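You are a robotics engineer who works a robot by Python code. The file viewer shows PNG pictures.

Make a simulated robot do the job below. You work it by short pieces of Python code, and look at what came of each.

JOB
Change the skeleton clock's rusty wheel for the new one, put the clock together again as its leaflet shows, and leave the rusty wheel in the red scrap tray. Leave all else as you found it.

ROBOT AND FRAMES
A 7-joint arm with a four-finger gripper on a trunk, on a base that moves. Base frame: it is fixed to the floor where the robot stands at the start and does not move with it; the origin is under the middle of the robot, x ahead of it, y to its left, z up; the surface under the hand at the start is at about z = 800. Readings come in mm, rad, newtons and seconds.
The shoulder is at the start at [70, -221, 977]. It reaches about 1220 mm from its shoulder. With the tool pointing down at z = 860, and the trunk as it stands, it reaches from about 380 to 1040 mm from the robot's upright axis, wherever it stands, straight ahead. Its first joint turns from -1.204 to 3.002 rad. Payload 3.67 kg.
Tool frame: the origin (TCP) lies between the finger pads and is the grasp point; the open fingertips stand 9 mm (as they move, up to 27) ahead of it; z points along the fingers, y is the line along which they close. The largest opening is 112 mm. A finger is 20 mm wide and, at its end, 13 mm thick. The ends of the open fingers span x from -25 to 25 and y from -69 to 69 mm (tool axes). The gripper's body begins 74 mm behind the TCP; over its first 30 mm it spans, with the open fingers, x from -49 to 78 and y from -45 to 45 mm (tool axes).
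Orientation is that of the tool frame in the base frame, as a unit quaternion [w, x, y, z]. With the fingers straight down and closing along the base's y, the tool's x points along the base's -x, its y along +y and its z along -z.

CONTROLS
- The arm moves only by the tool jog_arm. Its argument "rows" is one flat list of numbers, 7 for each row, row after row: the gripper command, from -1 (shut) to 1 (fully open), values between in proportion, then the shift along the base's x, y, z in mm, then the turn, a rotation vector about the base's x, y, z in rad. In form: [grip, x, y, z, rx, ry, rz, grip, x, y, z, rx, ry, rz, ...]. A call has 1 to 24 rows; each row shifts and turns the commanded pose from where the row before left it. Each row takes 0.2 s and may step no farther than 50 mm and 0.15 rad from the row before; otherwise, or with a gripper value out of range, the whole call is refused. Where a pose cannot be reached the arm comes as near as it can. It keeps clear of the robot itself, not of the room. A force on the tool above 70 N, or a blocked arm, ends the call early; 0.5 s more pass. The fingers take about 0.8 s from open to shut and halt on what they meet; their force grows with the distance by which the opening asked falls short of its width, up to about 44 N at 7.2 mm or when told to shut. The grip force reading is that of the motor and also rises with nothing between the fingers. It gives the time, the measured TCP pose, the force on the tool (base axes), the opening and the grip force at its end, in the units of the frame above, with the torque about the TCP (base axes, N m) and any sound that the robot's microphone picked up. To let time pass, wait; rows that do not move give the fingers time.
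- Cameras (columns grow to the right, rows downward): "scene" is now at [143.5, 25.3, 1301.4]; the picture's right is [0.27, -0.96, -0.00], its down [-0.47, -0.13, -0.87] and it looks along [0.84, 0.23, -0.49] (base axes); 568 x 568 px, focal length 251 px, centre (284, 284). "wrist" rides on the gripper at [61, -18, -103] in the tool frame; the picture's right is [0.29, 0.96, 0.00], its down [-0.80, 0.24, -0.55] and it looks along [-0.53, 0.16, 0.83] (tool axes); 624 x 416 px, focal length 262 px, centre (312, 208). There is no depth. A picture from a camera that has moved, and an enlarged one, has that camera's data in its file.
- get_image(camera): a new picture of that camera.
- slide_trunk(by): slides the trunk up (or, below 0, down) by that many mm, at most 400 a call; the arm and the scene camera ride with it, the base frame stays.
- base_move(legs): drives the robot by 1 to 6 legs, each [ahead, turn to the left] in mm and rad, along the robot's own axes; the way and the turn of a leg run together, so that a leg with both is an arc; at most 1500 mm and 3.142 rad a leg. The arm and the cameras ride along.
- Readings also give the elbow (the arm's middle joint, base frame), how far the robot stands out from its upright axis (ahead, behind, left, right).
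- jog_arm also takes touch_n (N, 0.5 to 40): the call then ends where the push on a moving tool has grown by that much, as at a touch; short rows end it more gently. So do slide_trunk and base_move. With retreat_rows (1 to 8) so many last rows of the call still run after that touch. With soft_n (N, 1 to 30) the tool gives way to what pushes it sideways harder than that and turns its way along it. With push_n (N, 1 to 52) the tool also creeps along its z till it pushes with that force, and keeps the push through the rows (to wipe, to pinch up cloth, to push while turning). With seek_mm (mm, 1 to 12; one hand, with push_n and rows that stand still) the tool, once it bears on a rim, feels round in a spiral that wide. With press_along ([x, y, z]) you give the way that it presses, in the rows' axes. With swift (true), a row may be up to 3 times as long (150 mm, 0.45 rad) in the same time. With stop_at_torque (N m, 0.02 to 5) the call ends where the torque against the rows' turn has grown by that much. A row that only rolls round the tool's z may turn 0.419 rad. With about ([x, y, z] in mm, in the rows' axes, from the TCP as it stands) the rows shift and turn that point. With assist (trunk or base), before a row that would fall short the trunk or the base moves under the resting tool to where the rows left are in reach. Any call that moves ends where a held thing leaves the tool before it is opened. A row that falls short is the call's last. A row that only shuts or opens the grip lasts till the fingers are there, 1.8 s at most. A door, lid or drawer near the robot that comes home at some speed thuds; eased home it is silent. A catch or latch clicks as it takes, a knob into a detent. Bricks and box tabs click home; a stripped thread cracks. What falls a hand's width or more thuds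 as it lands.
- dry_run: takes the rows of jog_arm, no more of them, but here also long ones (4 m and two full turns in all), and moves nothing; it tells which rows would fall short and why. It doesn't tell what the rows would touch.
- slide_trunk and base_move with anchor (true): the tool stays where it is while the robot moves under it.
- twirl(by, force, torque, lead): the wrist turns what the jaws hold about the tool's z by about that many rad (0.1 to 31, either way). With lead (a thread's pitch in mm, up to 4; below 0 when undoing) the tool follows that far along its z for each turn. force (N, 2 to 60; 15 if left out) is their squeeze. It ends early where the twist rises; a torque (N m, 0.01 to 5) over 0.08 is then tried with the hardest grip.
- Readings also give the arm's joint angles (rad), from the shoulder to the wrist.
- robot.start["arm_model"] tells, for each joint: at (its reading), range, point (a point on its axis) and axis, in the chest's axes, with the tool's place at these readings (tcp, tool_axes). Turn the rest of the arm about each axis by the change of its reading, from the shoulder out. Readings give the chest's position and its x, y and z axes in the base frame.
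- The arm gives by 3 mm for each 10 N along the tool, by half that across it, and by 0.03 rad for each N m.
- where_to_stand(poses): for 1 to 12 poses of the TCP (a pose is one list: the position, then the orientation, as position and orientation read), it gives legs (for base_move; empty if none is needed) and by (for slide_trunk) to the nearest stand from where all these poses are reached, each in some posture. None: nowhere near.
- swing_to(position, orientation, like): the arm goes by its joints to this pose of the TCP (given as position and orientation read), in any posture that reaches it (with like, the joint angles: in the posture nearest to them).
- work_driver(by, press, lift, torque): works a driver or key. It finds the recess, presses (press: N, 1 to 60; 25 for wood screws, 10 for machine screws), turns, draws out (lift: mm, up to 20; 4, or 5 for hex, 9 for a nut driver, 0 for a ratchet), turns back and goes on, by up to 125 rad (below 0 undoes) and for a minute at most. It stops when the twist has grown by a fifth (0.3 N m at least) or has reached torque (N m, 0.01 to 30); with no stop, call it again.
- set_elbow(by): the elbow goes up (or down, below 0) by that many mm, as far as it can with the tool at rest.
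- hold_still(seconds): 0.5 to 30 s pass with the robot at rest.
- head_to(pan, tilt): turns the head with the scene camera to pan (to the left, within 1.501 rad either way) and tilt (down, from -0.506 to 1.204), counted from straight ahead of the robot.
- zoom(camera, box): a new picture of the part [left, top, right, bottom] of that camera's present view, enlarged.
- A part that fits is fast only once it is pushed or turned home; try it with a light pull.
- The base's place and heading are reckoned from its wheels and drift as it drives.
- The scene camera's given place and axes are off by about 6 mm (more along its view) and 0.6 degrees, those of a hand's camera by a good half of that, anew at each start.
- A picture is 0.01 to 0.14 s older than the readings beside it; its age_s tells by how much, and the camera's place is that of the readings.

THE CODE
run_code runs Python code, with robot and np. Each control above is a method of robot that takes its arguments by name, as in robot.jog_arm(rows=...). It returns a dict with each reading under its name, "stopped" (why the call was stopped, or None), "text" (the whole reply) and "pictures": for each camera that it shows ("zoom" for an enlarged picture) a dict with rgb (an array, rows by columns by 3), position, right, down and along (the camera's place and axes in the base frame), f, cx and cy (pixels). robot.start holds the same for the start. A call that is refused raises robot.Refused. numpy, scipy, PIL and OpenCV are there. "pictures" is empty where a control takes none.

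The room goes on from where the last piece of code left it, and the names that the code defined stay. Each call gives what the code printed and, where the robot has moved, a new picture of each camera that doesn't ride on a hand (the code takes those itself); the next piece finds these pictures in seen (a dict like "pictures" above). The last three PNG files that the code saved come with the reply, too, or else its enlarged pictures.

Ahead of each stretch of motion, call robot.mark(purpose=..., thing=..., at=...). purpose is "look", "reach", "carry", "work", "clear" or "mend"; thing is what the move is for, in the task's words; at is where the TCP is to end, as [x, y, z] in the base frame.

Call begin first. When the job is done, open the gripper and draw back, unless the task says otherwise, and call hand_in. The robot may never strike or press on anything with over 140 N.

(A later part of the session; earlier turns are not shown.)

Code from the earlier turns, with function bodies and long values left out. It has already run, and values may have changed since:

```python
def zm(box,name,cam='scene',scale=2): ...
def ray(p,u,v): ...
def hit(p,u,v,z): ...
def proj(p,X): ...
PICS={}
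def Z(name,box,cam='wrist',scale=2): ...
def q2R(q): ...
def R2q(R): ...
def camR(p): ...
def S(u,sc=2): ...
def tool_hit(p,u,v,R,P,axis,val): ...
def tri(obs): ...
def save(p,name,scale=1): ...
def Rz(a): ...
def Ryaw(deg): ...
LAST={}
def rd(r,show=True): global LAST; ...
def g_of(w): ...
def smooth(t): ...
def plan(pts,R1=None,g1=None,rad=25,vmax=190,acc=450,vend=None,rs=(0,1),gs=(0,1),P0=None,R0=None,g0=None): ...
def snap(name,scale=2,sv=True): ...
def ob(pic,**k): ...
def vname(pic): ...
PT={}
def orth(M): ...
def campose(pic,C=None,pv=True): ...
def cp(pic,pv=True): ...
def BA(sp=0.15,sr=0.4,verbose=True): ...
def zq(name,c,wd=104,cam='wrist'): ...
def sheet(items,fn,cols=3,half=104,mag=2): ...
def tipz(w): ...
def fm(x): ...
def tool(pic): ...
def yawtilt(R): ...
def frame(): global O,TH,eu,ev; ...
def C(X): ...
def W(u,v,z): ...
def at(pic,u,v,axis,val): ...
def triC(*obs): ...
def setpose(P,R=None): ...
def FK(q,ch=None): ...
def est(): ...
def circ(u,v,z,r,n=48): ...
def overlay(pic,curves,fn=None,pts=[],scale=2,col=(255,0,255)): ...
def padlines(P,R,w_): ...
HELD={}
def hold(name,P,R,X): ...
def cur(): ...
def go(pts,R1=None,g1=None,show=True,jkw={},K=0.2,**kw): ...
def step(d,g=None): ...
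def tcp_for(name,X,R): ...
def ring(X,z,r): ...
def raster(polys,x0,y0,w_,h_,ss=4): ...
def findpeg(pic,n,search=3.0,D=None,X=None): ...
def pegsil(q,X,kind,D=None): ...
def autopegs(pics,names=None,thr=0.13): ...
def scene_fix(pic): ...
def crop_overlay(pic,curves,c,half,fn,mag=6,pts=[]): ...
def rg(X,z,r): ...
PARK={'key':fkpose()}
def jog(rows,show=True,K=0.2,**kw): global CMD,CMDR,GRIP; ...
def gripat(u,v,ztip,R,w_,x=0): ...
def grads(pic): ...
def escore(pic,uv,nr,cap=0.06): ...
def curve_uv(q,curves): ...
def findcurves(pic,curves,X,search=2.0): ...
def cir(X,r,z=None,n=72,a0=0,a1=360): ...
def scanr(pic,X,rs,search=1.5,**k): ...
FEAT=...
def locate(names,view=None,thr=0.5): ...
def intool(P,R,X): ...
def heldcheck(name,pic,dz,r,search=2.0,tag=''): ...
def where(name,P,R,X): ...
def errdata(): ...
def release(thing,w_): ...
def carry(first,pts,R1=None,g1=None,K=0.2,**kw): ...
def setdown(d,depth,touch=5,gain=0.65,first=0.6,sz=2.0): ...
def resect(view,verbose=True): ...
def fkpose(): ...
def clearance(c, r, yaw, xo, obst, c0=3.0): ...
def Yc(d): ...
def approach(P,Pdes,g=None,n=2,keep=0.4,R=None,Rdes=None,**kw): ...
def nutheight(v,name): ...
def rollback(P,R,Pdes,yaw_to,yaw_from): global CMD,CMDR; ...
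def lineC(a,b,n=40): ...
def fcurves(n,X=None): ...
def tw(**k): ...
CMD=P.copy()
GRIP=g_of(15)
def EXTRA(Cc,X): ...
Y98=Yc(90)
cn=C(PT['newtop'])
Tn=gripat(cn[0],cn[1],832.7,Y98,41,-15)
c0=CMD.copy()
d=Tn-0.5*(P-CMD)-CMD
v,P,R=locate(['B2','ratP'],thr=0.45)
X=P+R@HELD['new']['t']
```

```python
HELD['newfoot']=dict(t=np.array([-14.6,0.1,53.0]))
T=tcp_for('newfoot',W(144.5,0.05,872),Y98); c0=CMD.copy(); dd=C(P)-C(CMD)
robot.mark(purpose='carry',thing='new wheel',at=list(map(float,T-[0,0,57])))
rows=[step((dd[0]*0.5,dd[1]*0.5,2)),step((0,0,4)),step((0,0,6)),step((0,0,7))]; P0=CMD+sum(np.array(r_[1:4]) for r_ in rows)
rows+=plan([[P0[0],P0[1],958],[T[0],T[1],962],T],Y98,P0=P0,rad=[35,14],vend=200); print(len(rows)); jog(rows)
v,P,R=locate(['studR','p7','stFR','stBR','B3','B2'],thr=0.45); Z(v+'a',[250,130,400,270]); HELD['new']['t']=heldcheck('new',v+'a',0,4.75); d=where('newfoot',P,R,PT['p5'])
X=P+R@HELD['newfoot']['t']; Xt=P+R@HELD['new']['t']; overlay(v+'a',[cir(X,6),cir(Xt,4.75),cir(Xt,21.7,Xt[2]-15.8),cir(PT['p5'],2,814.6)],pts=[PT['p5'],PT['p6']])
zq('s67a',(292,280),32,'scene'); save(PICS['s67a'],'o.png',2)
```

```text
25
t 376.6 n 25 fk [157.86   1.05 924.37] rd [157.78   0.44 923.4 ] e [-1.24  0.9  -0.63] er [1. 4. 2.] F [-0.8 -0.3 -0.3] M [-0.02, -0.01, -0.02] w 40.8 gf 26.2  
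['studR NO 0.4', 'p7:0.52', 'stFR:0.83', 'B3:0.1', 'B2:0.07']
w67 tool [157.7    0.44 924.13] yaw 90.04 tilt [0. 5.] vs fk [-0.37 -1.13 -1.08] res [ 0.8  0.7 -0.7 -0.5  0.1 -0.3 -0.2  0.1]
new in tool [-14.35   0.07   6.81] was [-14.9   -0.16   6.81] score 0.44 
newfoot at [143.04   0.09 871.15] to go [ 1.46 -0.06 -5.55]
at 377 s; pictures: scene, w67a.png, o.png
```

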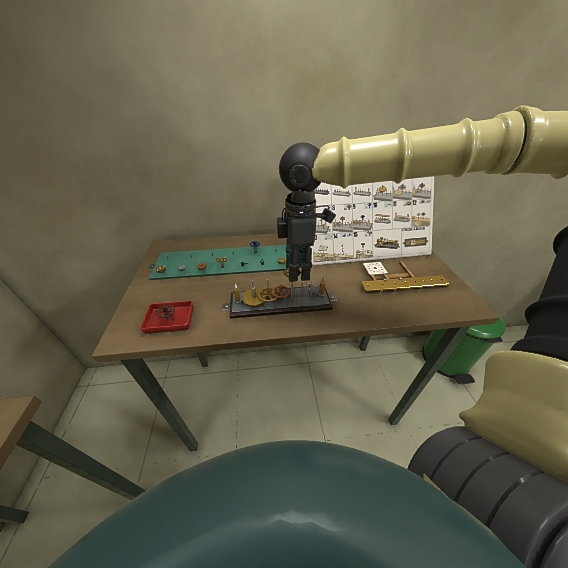

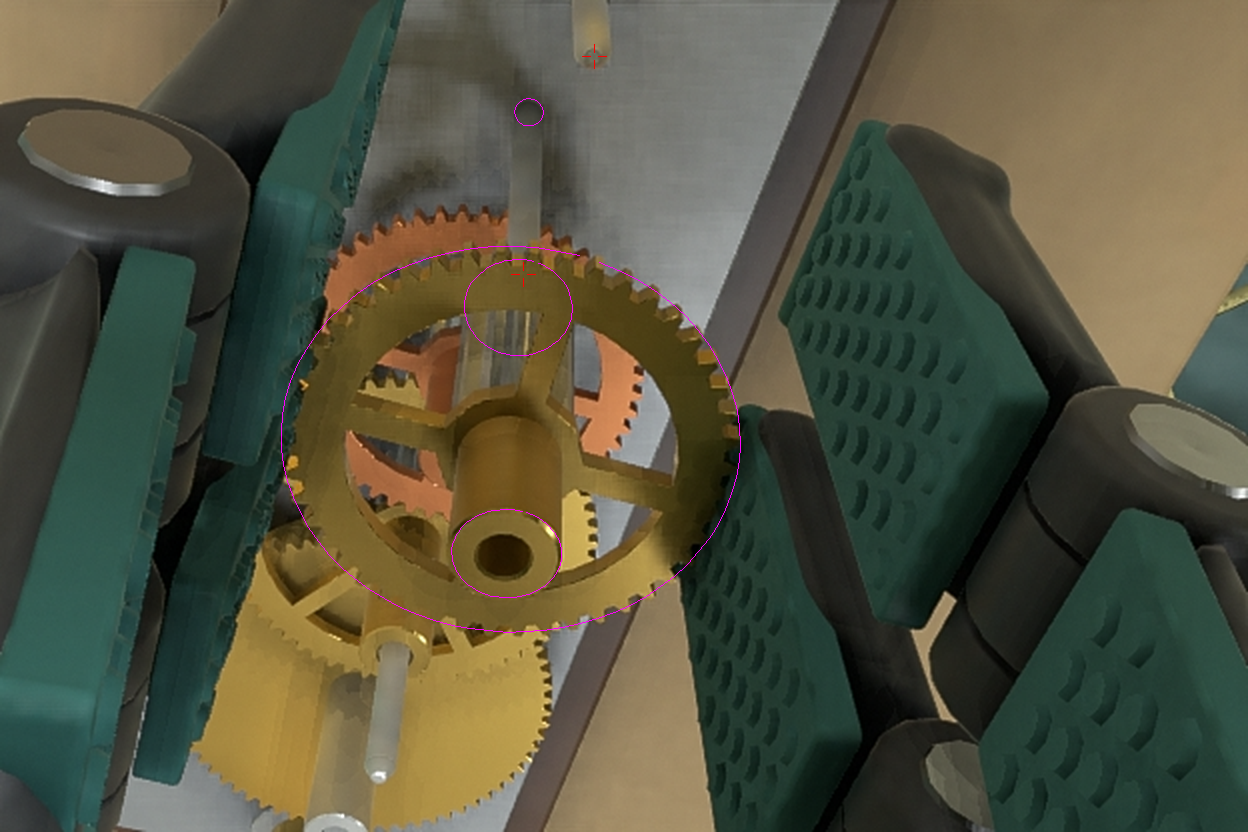

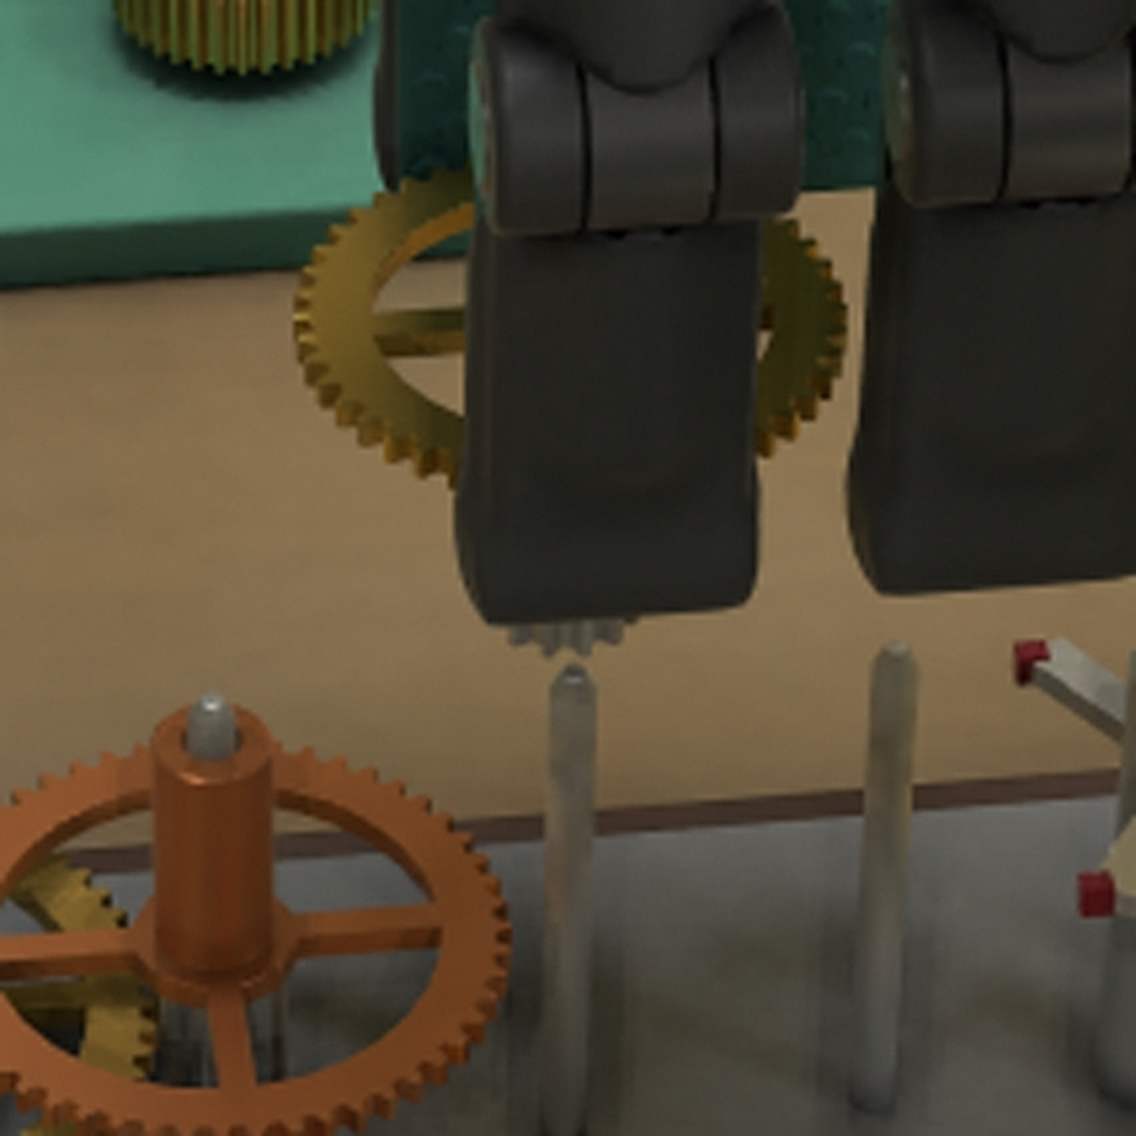

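```python
jog([step((0.6,-0.05,-1.5)),step((0,0,-2.5)),step((0,0,-2.5)),step((0,0,-3)),step((0,0,-4))]+[step((0,0,-5))]*8+[step((0,0,-3)),step((0,0,-2)),step((0,0,-1.5))],K=0,touch_n=6)
v,P,R=locate(['studR','p7','B3'],thr=0.45); Z(v+'a',[250,130,400,270],scale=1); d=where('newfoot',P,R,PT['p5']); zq('tmp',(292,288),32,'scene'); save(PICS['tmp'],'o.png')
```

```text
t 379.6 n 16 fk [158.8    0.07 882.89] rd [159.49   0.39 882.8 ] e [-0.65 -0.2   0.  ] er [ 3. -8. -2.] F [0.1 3.1 0.8] M [0.02, -0.14, -0.05] w 40.8 gf 26.4 stopped in row 12 (touch) 
['studR:0.46', 'p7:0.5', 'B3:0.1']
w68 tool [158.92  -0.7  883.29] yaw 89.91 tilt [ 4. -7.] vs fk [ 0.68 -0.39  0.45] res [-0.4 -0.3  0.6  0.3 -0.   0.2]
newfoot at [144.18  -0.4  830.33] to go [ 0.32  0.43 35.27]
at 380 s; pictures: scene, w68a.png, o.png
```

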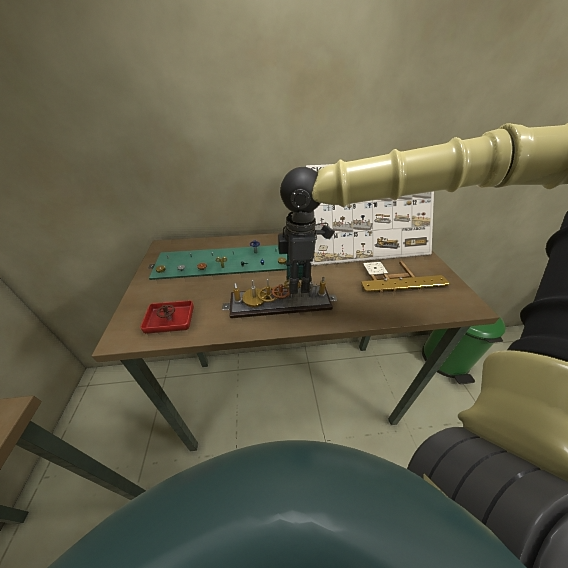

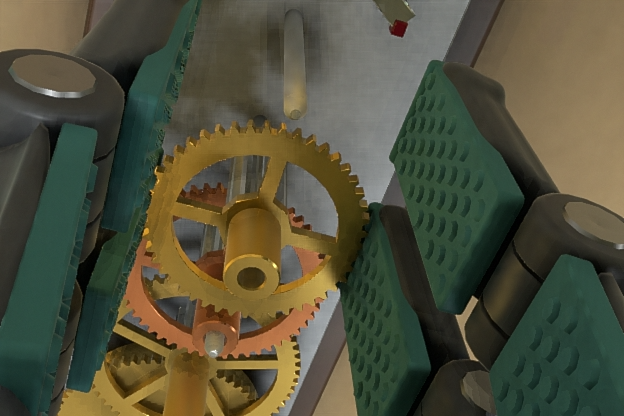

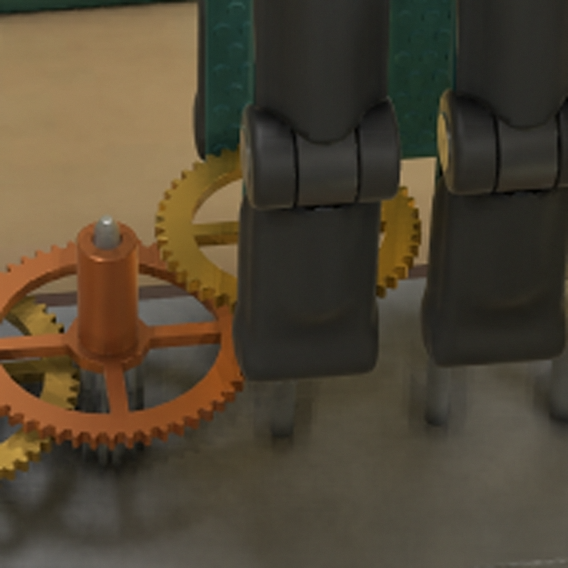

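```python
jog([step((0,0.5,-2)),step((0,0,-4)),step((0,0,-4)),step((0,0,-3)),step((0,0,-2)),step((0,0,-2)),step((0,0,-1.5))],K=0,touch_n=8)
v,P,R=locate(['studR','p7','B3'],thr=0.45); Z(v+'a',[250,130,400,270],scale=2); d=where('newfoot',P,R,PT['p5']); zq('tmp',(292,288),32,'scene'); save(PICS['tmp'],'o.png')
```

```text
t 381.3 n 7 fk [158.45   0.15 866.91] rd [158.99  -0.25 866.6 ] e [-1.01 -0.63  2.52] er [ 2. -1. -1.] F [ 0.  -1.2  2.5] M [0.0, -0.01, 0.01] w 40.8 gf 25.7  
['studR:0.47', 'p7:0.53', 'B3 NO None']
w69 tool [158.61  -0.11 867.11] yaw 89.96 tilt [2. 2.] vs fk [ 0.58 -0.58  0.03] res [-0.3 -0.4  0.5  0.6]
newfoot at [143.89  -0.29 814.14] to go [ 0.61  0.32 51.46]
at 381 s; pictures: scene, w69a.png, o.png
```

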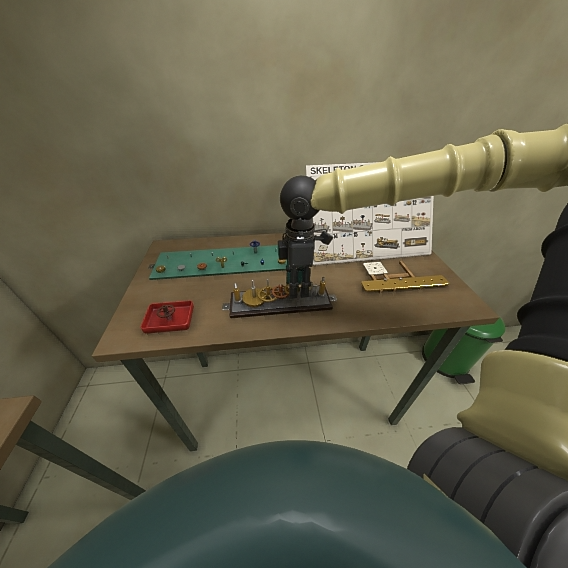

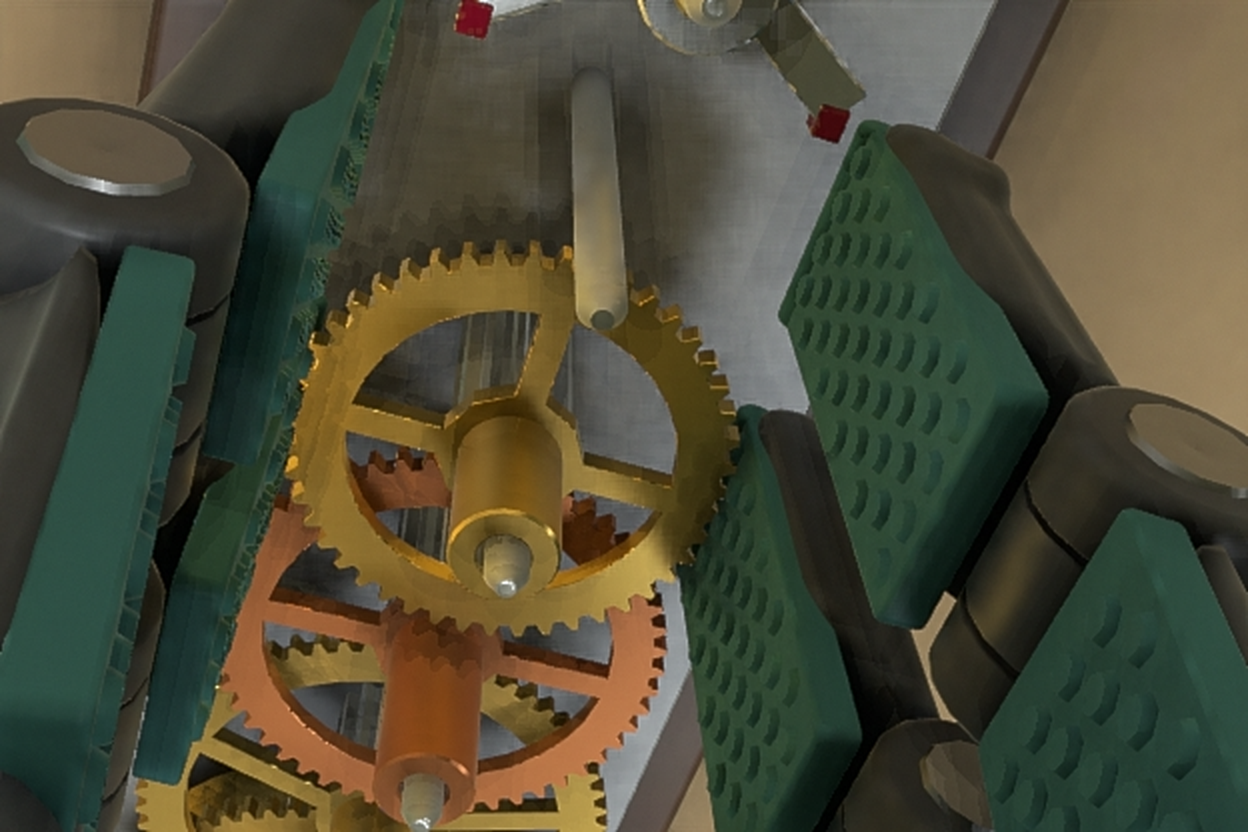

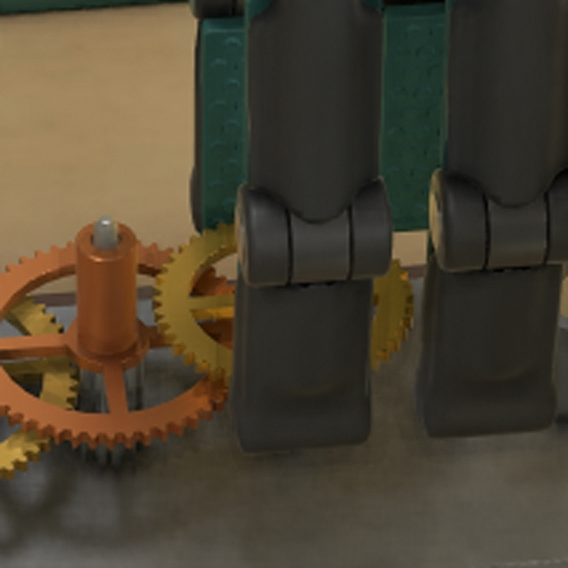

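```python
def release(thing,w_,dz=0):
    robot.mark(purpose='clear',thing=thing,at=list(map(float,CMD+[0,0,25]))); return jog([step((0,0,dz),g_of(w_))],K=0)
release('new wheel',50,1.5)
cb=C(PT['B5']); PT['escP']=np.r_[PT['B5'][:2],852.8]; FEAT['escP']=[(4.8,0),(2.55,0)]
Te=gripat(cb[0],cb[1],852.8-10.9-4.2,Y98,33,-15); c0=CMD.copy()
robot.mark(purpose='reach',thing='blue escape wheel',at=list(map(float,Te)))
go([[c0[0],c0[1],925],[Te[0],Te[1],925],Te+[0,0,0.5]],Y98,g_of(45),rad=[20,22],gs=(0.3,0.7),vend=200)
v,P,R=locate(['B6','blueP','escP','B4'],thr=0.45); print('hub top in tool',intool(P,R,PT['escP']))
Z(v+'a',[230,130,440,290],scale=1); zq('s70a',(292,288),40,'scene'); save(PICS['s70a'],'o.png')
```

```text
t 382.1 n 1 fk [158.22  -0.19 866.87] rd [158.76  -0.41 866.8 ] e [-1.23 -0.97  0.98] er [1. 1. 0.] F [-0.4  0.1  0.5] M [0.0, 0.02, 0.0] w 49.5 gf 0.2  
t 385.7 n 16 fk [ 65.9  239.65 865.4 ] rd [ 66.07 239.06 865.  ] e [-2.06 -0.66  0.19] er [-2. -0.  2.] F [ 0.8 -0.1  0. ] M [0.01, -0.02, -0.01] w 45.2 gf 0.0  
['B6:0.09', 'blueP:0.69', 'escP:0.6', 'B4 NO 0.26']
w70 tool [ 66.13 239.64 865.96] yaw 90.07 tilt [-2.  1.] vs fk [ 0.26 -0.51  0.3 ] res [-0.4  0.2  0.4 -0.4 -0.   0.3]
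hub top in tool [-13.18  -0.7   13.14]
at 386 s; pictures: scene, w70a.png, o.png
```

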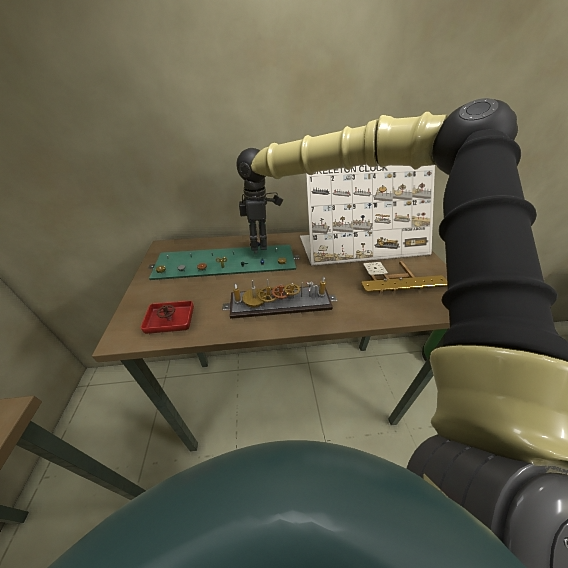

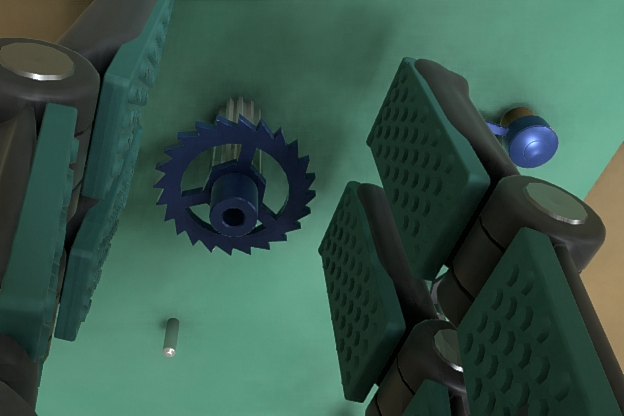

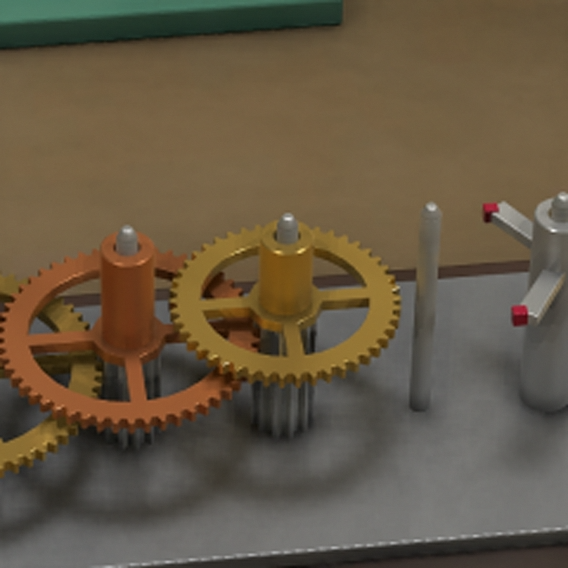

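```python
print(C(CMD), GRIP, C(P), C(Te) if isinstance(Te,np.ndarray) else Te)
print({k:v for k,v in PT.items()} if isinstance(PT,dict) else PT)
```

```text
[ 67.55 240.17 865.24] -0.1964285714285714 [ 66.13 239.64 865.96] [ 67.96 240.3  864.7 ]
{'nutL': array([652.59, 168.83, 877.91]), 'dialR': array([683.73,  67.29, 873.06]), 'dialL': array([676.79, 113.81, 873.08]), 'h4': array([669.9 ,  55.15, 865.08]), 'bluetip': array([690.52,  92.19, 881.87]), 'blacktip': array([667.56,  70.67, 875.31]), 'F6': array([831.94, 122.26, 817.31]), 'F7': array([841.4 ,  59.88, 821.24]), 'h5': array([674.33,  25.98, 865.08]), 'h6': array([678.29,  -0.28, 865.08]), 'h7': array([681.9 , -24.49, 865.07]), 'nutR': array([686.39, -54.64, 877.92]), 'matFR': array([817.97,  14.16, 805.61]), 'F1': array([784.51, 434.08, 821.16]), 'F2': array([794.  , 371.74, 817.32]), 'F3': array([803.48, 309.37, 817.33]), 'F4': array([812.94, 246.98, 821.28]), 'B2': array([865.83, 365.32, 821.34]), 'B3': array([876.31, 295.92, 821.27]), 'newtop': array([854.6 , 439.52, 852.53]), 'matFL': array([750.73, 458.7 , 805.6 ]), 'B4': array([886.97, 226.81, 821.28]), 'B5': array([898.17, 152.44, 821.29]), 'B6': array([908.77,  83.3 , 821.33]), 'F5': array([822.45, 184.64, 817.34]), 'matBR': array([955.72,  35.25, 805.6 ]), 'r1': array([ 718.48, -228.53,  807.74]), 'r2': array([ 724.23, -268.04,  807.75]), 'r3': array([ 736.1 , -347.05,  807.76]), 'r1b': array([ 846.2 , -209.02,  807.76]), 'r2b': array([ 852.07, -248.82,  807.76]), 'r3b': array([ 863.88, -327.85,  807.76]), 'bluetop': array([664.93,  88.29, 887.99]), 'keytop': array([659.32, 125.41, 900.45]), 'ring': array([664.83,  88.28, 872.82]), 'blue': array([664.77,  88.28, 886.2 ]), 'hw': array([664.86,  88.15, 869.1 ]), 'pipe': array([664.91,  88.42, 872.95]),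 'cpin': array([664.87,  88.26, 884.7 ]), 'kpin': array([659.23, 125.33, 884.7 ]), 'rat': array([659.2 , 125.22, 869.3 ]), 'h3': array([664.87,  88.26, 865.08]), 'h2': array([659.23, 125.33, 865.08]), 'ratP': array([793.87, 371.69, 818.38]), 'hourP': array([803.03, 309.65, 821.73]), 'blueP': array([832.02, 122.35, 820.  ]), 'p4': array([669.89,  55.14, 865.6 ]), 'p5': array([674.3 ,  25.97, 865.6 ]), 'p6': array([678.28,  -0.28, 865.6 ]), 'p7': array([681.95, -24.51, 865.6 ]), 'studR': array([686.43, -54.62, 877.2 ]), 'studL': array([652.6 , 168.83, 877.2 ]), 'stFR': array([653.31, -74.71, 814.5 ]), 'stBR': array([724.1 , -63.99, 814.5 ]), 'stFL': array([614.99, 178.41, 814.5 ]), 'stBL': array([685.78, 189.13, 814.5 ]), 'nutLP': array([784.51, 434.08, 819.6 ]), 'escP': array([898.17, 152.44, 852.8 ])}
at 386 s; pictures: none, as the robot has not moved
```

```python
print(FEAT)
print({k:(C(v['P']) if isinstance(v,dict) and 'P' in v else (C(v[0]) if isinstance(v,(tuple,list)) else v)) for k,v in PARK.items()})
print({k:v['t'] for k,v in HELD.items()})
p=robot.get_image(camera='wrist')['pictures']['wrist']; save(p,'a.png',2)
p=robot.get_image(camera='scene')['pictures']['scene']; save(p,'b.png',2)
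```

```text
{'h4': [(3.1, 0)], 'h5': [(3.1, 0)], 'h6': [(3.1, 0)], 'h7': [(3.1, 0)], 'nutL': [(3.4, 0)], 'nutR': [(3.4, 0)], 'ring': [(25.15, 0), (25.5, 0)], 'blue': [(5.9, 0)], 'pipe': [(4.35, -0.3)], 'h3': [(3.1, 0)], 'h2': [(3.1, 0)], 'matFL': [(9.9, 0)], 'matFR': [(9.9, 0)], 'matBR': [(9.9, 0)], 'ratP': [(2.45, 0)], 'hourP': [(4.35, -0.3), (2.3, 0)], 'blueP': [(5.9, 0)], 'stFR': [(8, 0)], 'stBR': [(8, 0)], 'stFL': [(8, 0)], 'stBL': [(8, 0)], 'studR': [(1.95, 0), (2.95, -1.0)], 'studL': [(1.95, 0), (2.95, -1.0)], 'p4': [(4.85, -4.4)], 'p5': [(4.85, -4.4)], 'p6': [(4.85, -4.4)], 'p7': [(4.85, -4.4)], 'newtop': [(4.75, 0), (2.55, 0)], 'nutLP': [(3.4, 0)], 'escP': [(4.8, 0), (2.55, 0)]}
{'key': array([-53.5 , 170.29, 857.29]), 'blue': array([ 72.42, 186.29, 840.92]), 'black': array([ -5.43, 170.21, 842.02]), 'dial': array([422.72, 103.7 , 832.27]), 'hour': array([-108.75,  183.79,  843.03]), 'rat': array([-170.82,  185.25,  843.97]), 'nutL': array([-242.64,  170.76,  838.47]), 'nutR': array([136.06, 170.86, 839.91]), 'plate': array([481.57,  25.74, 833.28]), 'esc': array([ 65.98, 240.25, 864.49])}
{'key': array([ 0.6 , -0.15, 51.1 ]), 'blue': array([16.12, -0.13, 27.26]), 'black': array([15.38, -0.1 , 28.05]), 'dial': array([ 0.15, -0.16, 20.11]), 'hour': array([15.95, -0.05, 29.2 ]), 'rat': array([17.38,  0.08, 29.4 ]), 'nutL': array([-0.65,  0.08, 18.6 ]), 'nutR': array([-0.63,  0.13, 20.8 ]), 'plate': array([ 0.93, -0.04, 20.19]), 'esc': array([-14.6 ,  -0.2 ,  11.55]), 'escfoot': array([-14.1 ,  -0.2 ,  57.75]), 'rust': array([-14.63,   0.09,   7.12]), 'rustfoot': array([-14.6,   0. ,  53.3]), 'new': array([-14.35,   0.07,   6.81]), 'newfoot': array([-14.6,   0.1,  53. ])}
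at 386 s; pictures: a.png, b.png
```

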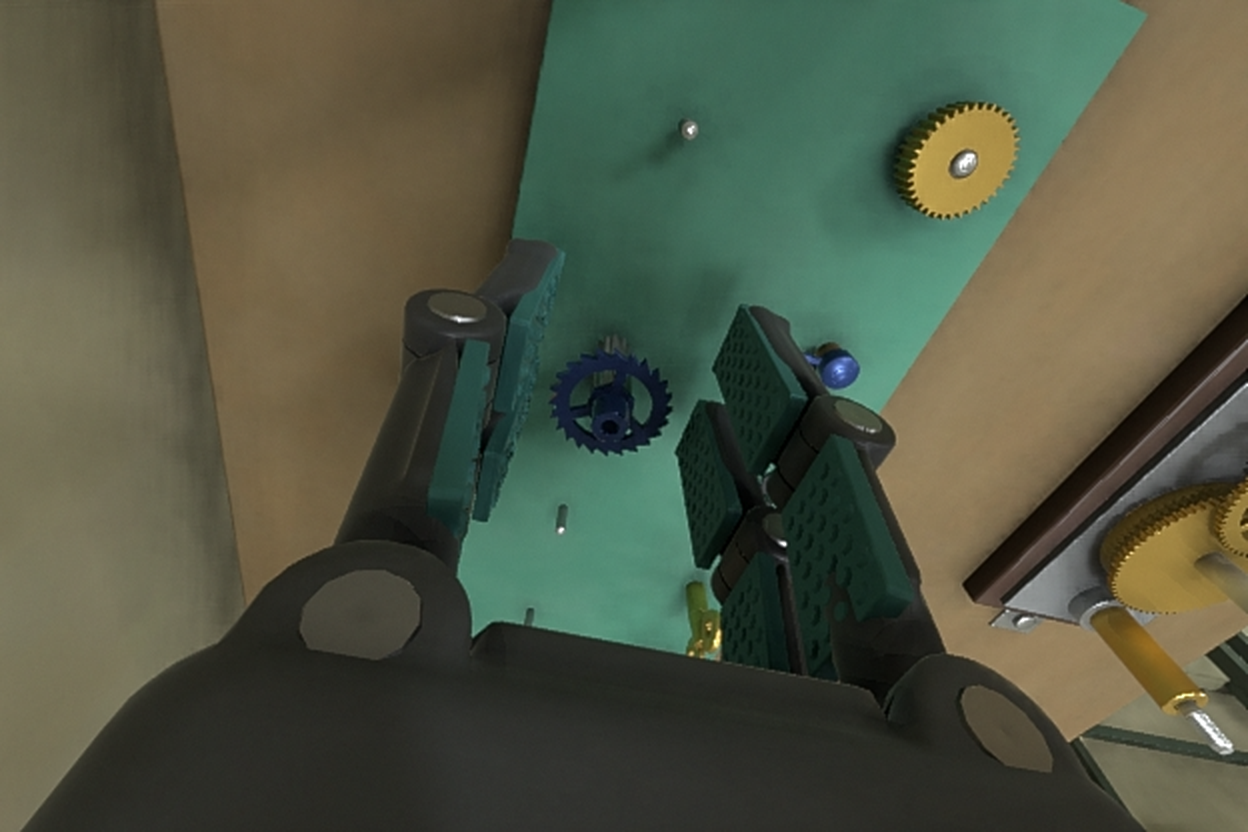

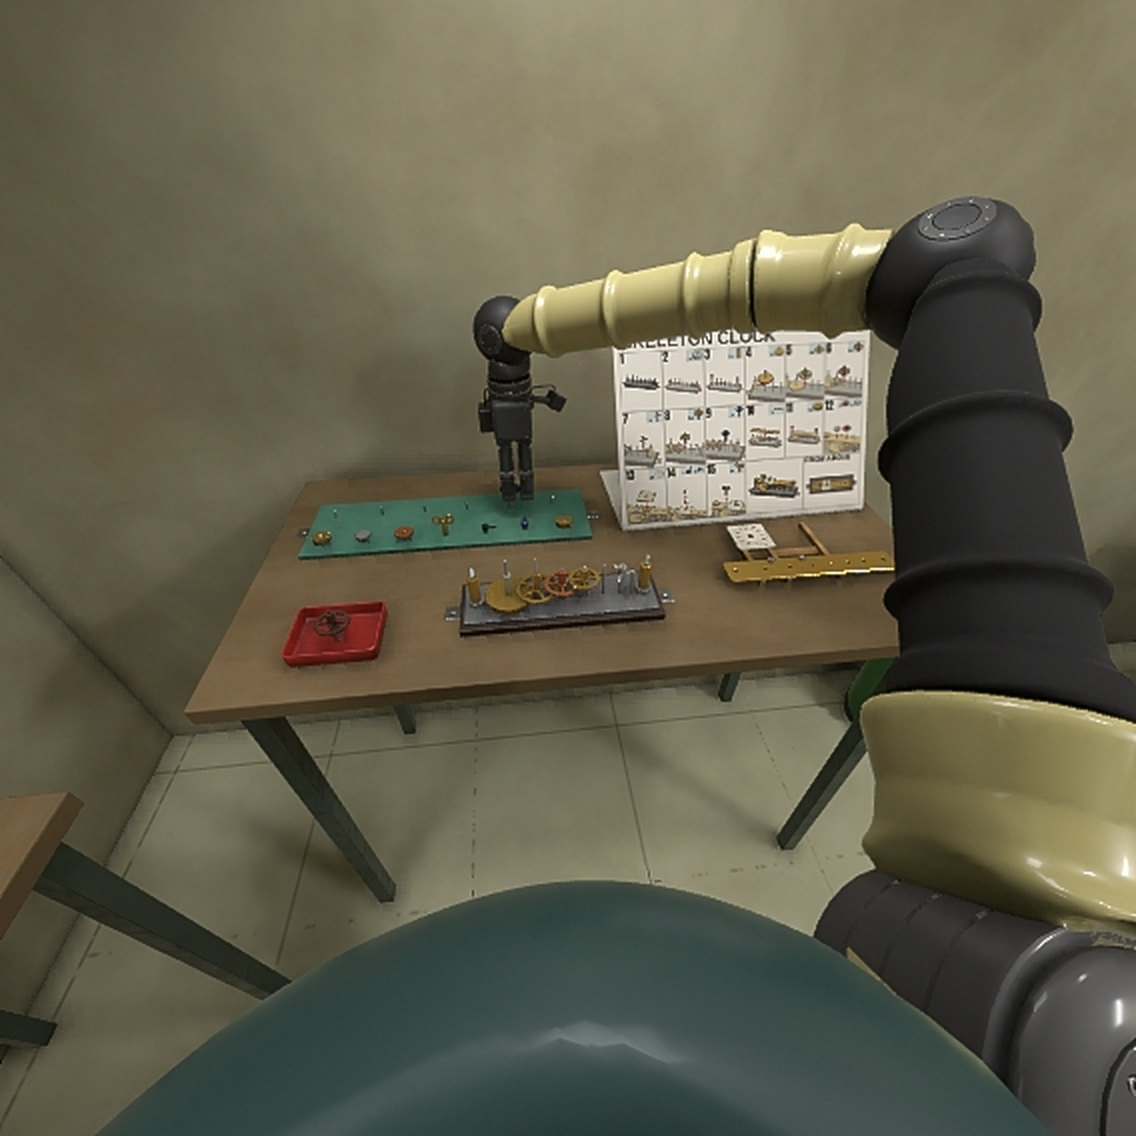

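```python
robot.mark(purpose='reach',thing='blue escape wheel',at=list(map(float,Te)))
jog([step((1.7,0.5,-1.2),g_of(41))],K=0)
v,P,R=locate(['escP','B6','B4','F7','nutR','blueP','matBR','matFR'])
print(intool(P,R,PT['escP']))
```

```text
t 386.4 n 1 fk [ 67.29 239.61 864.11] rd [ 67.39 238.45 863.2 ] e [-1.96 -1.06  0.07] er [-0. -0. -1.] F [-1.  -0.4 -0.1] M [0.0, 0.01, 0.0] w 41.3 gf 0.0  
['escP:0.56', 'B6:0.09', 'B4 NO 0.26', 'F7 NO None', 'blueP:0.69', 'matFR:0.57']
w71 tool [ 67.33 239.59 864.51] yaw 89.95 tilt [0. 1.] vs fk [ 0.02 -1.11 -0.39] res [ 0.   0.3 -1.2 -1.2  3.   0.4 -0.7  0.3]
[-14.36  -0.71  11.71]
at 386 s; pictures: scene, 650_zoom.png, 651_zoom.png, 652_zoom.png
```

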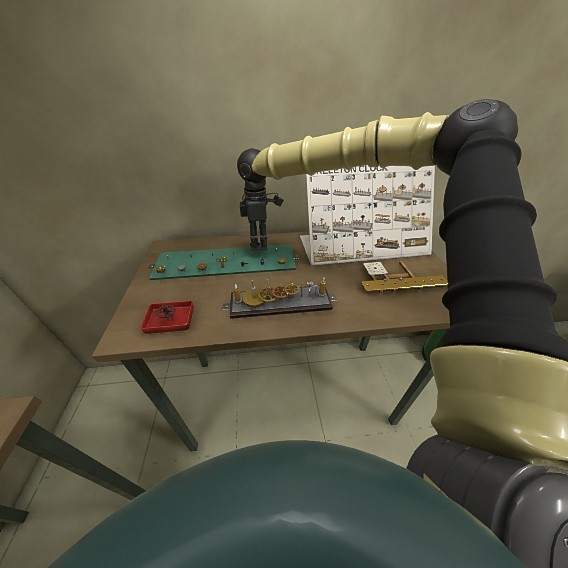

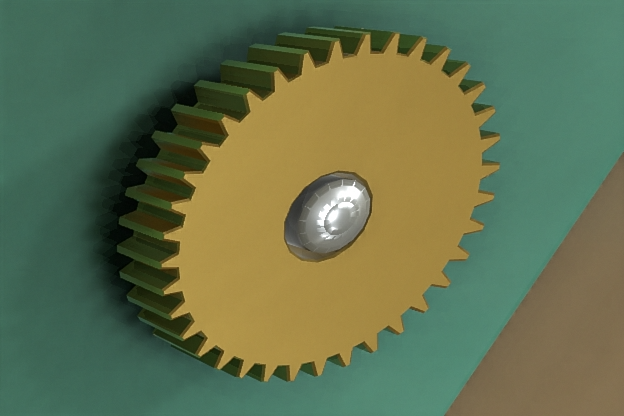

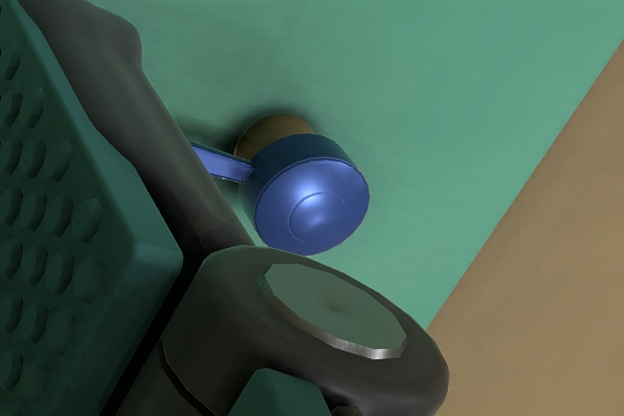

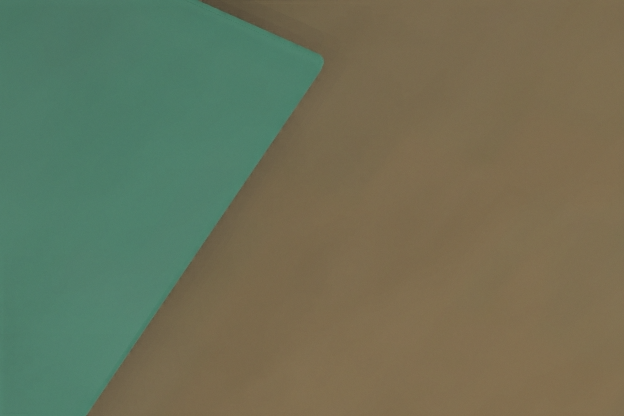

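```python
r=jog([step((0,0.4,0),g_of(35)),step((0,0,0),g_of(27.5))],K=0)
v,P,R=locate(['B6','blueP','matFR','escP'])
print(intool(P,R,PT['escP']))
zq(v+'a',proj(cp(v),PT['escP']-[0,0,15]),wd=150); 
overlay(v+'a',[cir(PT['escP'],4.8),cir(PT['escP'],2.55)],'a.png')
```

```text
t 387.6 n 2 fk [ 67.93 240.09 864.5 ] rd [ 68.47 239.61 864.2 ] e [-1.32 -0.98  0.46] er [1. 0. 1.] F [-0.1  1.2  0.5] M [0.03, -0.08, -0.04] w 32.8 gf 25.7  
['B6:0.09', 'blueP:0.67', 'matFR:0.64', 'escP:0.61']
w72 tool [ 68.02 240.16 864.71] yaw 89.97 tilt [1. 2.] vs fk [ 0.51 -0.34  0.03] res [ 0.1 -1.2  3.9  0.2 -0.8  0.6 -1.1  0.1]
[-15.04  -0.16  11.93]
at 388 s; pictures: scene, a.png
```

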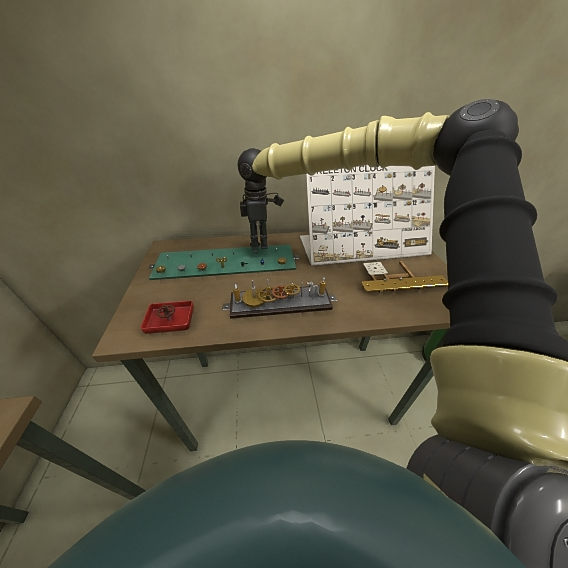

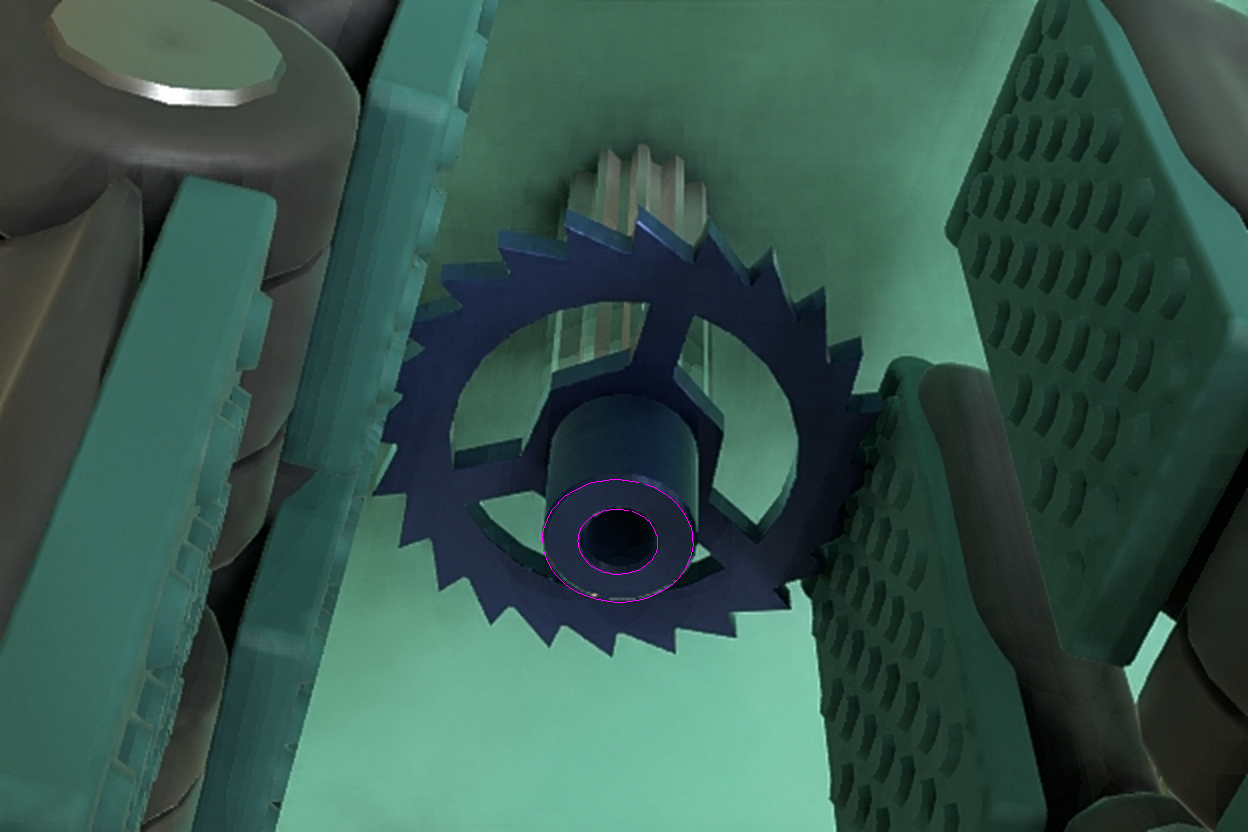

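```python
hold('esc',P,R,PT['escP']); hold('escfoot',P,R,np.r_[PT['B5'][:2],852.8-46.2])
T=tcp_for('escfoot',W(171.05,0.03,865.7+4.5),Y98); print(C(T))
robot.mark(purpose='carry',thing='blue escape wheel',at=list(map(float,tcp_for('escfoot',W(171.05,0.03,814.9),Y98))))
c0=C(CMD); cT=C(T)
r=carry([3,6,9],[W(c0[0],c0[1],935),W(cT[0],cT[1],948),T],Y98,rad=[35,14],vend=150)
v,P,R=locate(['p4','p5','p7','studR','stFR','stBR','F7','matFR'])
d=where('escfoot',P,R,W(171.05,0.03,865.7))
zq(v+'a',proj(cp(v),P+R@HELD['esc']['t']-[0,0,20]),wd=150)
heldcheck('esc',v+'a',0,4.8)
Xf=P+R@HELD['escfoot']['t']
overlay(v+'a',[cir(P+R@HELD['esc']['t'],4.8),cir(Xf,2.55),cir(Xf,7.3),[W(171.05,0.03,865.7),W(171.05,0.03,815)]],'a.png')
Z('s73a',[275,262,335,312],'scene',2)
```

```text
held esc [-15.04  -0.16  11.93]
held escfoot [-14.96  -0.23  58.13]
[186.01  -0.2  928.33]
t 391.6 n 19 fk [187.08   0.01 929.25] rd [187.62  -0.84 928.9 ] e [1.07 0.22 0.92] er [-0.  2. -0.] F [ 0.8 -0.3 -0.2] M [0.01, 0.0, 0.0] w 32.8 gf 25.6  
['p4 NO 0.39', 'p5 NO 0.22', 'p7 NO 0.5', 'studR:0.59', 'stFR:0.83', 'stBR:0.83', 'F7 NO None', 'matFR:0.78']
w73 tool [186.72  -0.74 929.46] yaw 89.97 tilt [-0.  3.] vs fk [ 0.06 -1.52  0.  ] res [ 1.4 -0.1 -1.   1.8 -0.3 -4.7  0.3  0.9]
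escfoot at [171.73  -0.67 871.34] to go [-0.68  0.7  -5.64]
esc in tool [-14.91  -0.06  11.93] was [-15.04  -0.16  11.93] score 0.65
at 392 s; pictures: scene, a.png, s73a.png
```

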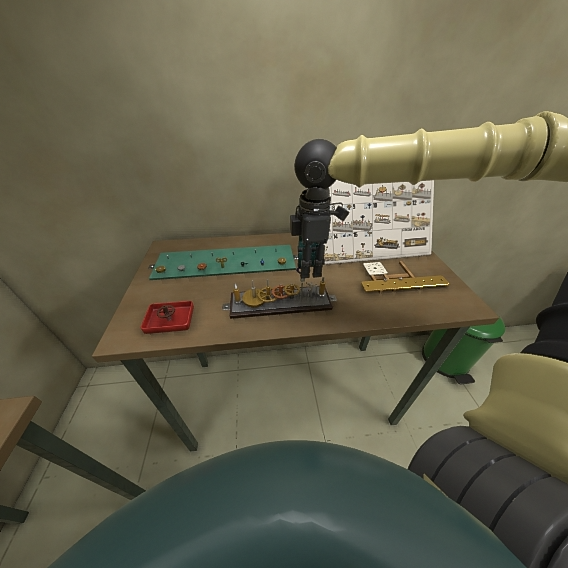

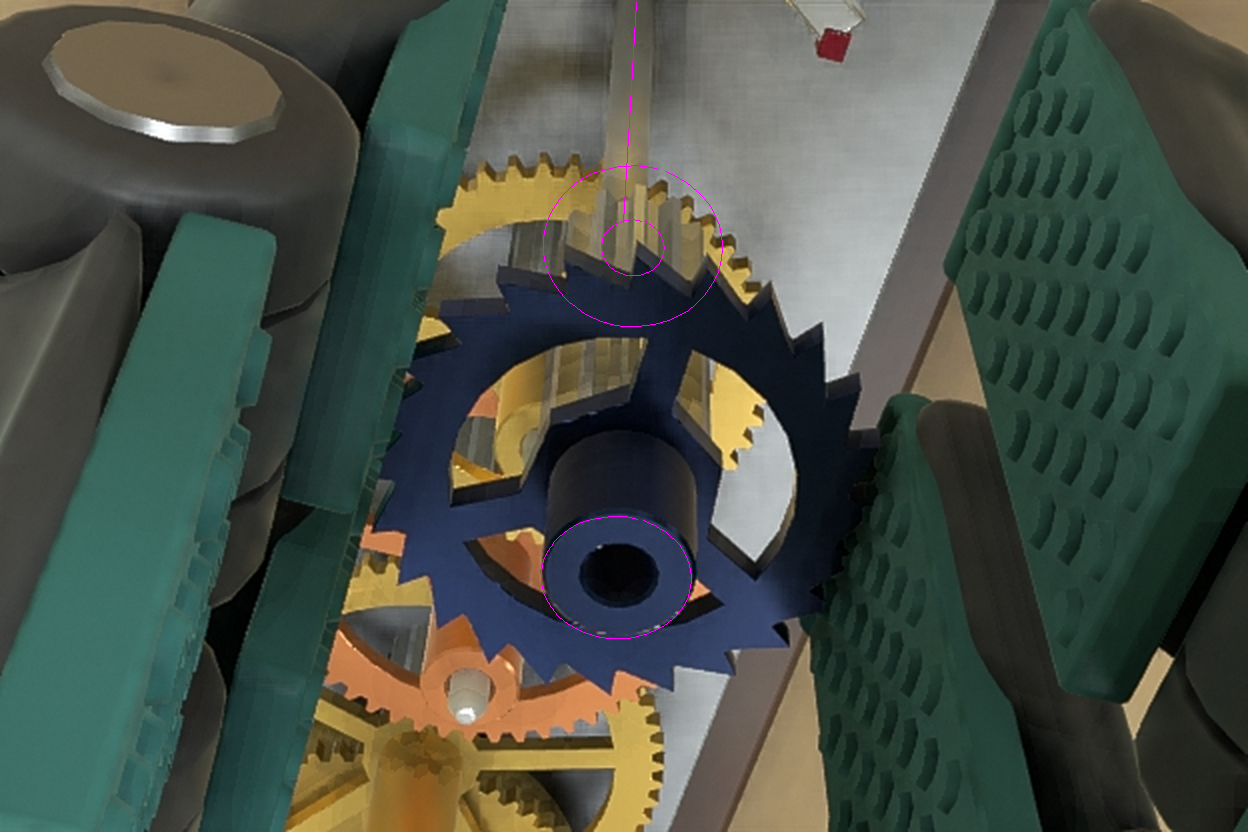

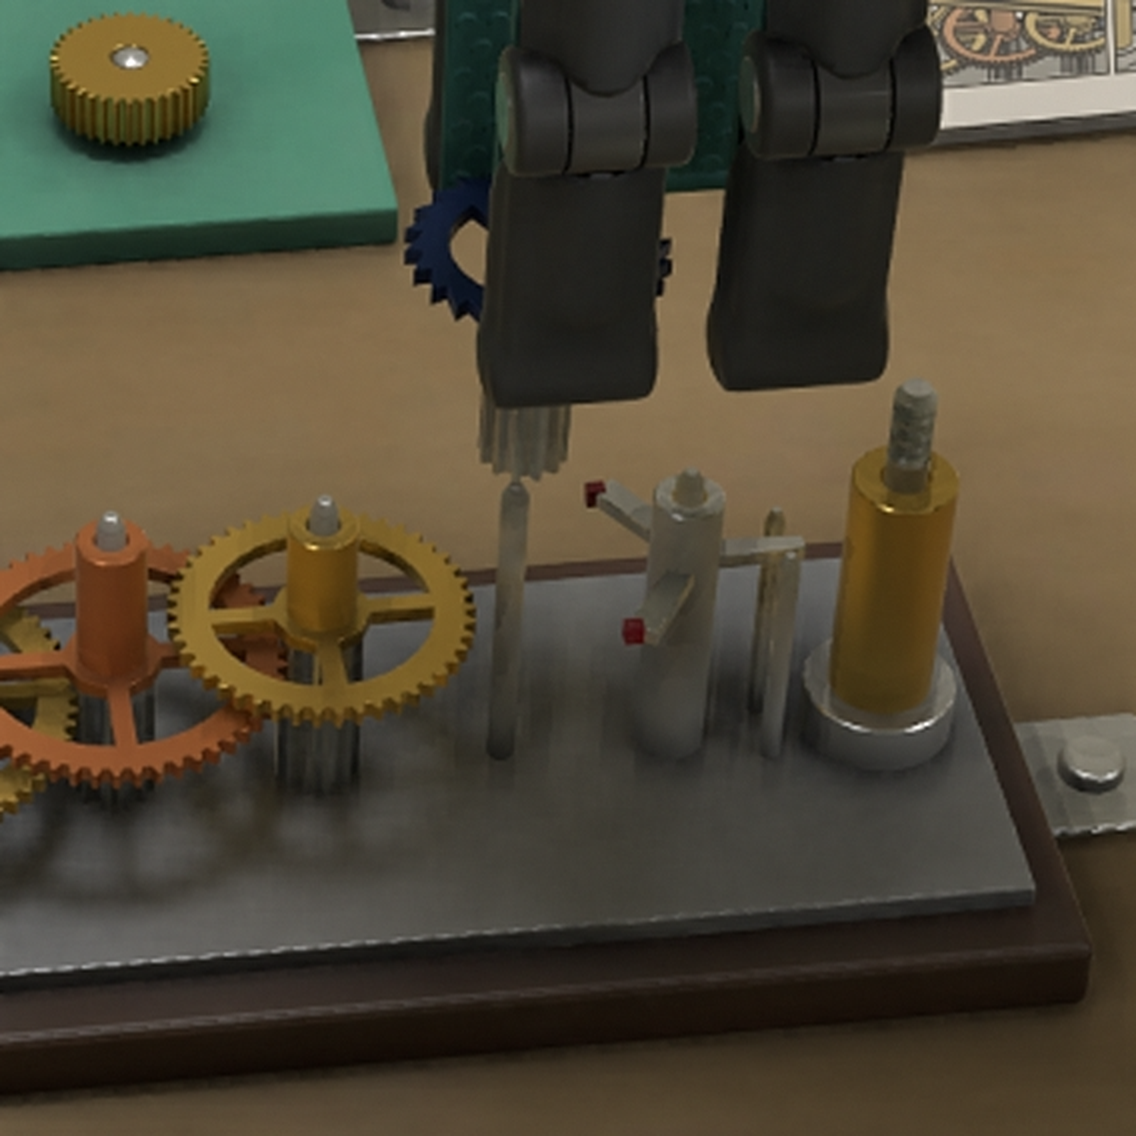

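```python
r=setdown(d,17,touch=5,gain=0.9)
v,P,R=locate(['p4','p7','studR','stFR','stBR','matFR'])
d=where('escfoot',P,R,W(171.05,0.03,814.9))
zq(v+'a',proj(cp(v),P+R@HELD['esc']['t']-[0,0,20]),wd=150)
heldcheck('esc',v+'a',0,4.8)
Z('s74a',[275,262,335,312],'scene',2)
```

```text
t 393.3 n 10 fk [185.68   0.22 922.06] rd [185.72  -0.05 920.9 ] e [ 0.07 -0.25  0.  ] er [-1.  2.  1.] F [-0.9  0.2 -0.2] M [0.01, 0.02, -0.01] w 32.8 gf 24.9 stopped in row 6 (touch) 
['p4 NO 0.4', 'p7:0.52', 'studR:0.59', 'stFR:0.83', 'stBR:0.83', 'matFR:0.77']
w74 tool [185.65  -0.58 922.67] yaw 89.98 tilt [-1.  3.] vs fk [-0.11 -0.99 -0.41] res [-0.3  1.5  1.6 -0.8 -1.1  1.4 -0.3 -5.3  0.5  0.4]
escfoot at [170.72  -0.52 864.53] to go [  0.33   0.55 -49.63]
esc in tool [-14.99  -0.06  11.93] was [-15.04  -0.16  11.93] score 0.66
at 393 s; pictures: scene, s74a.png
```

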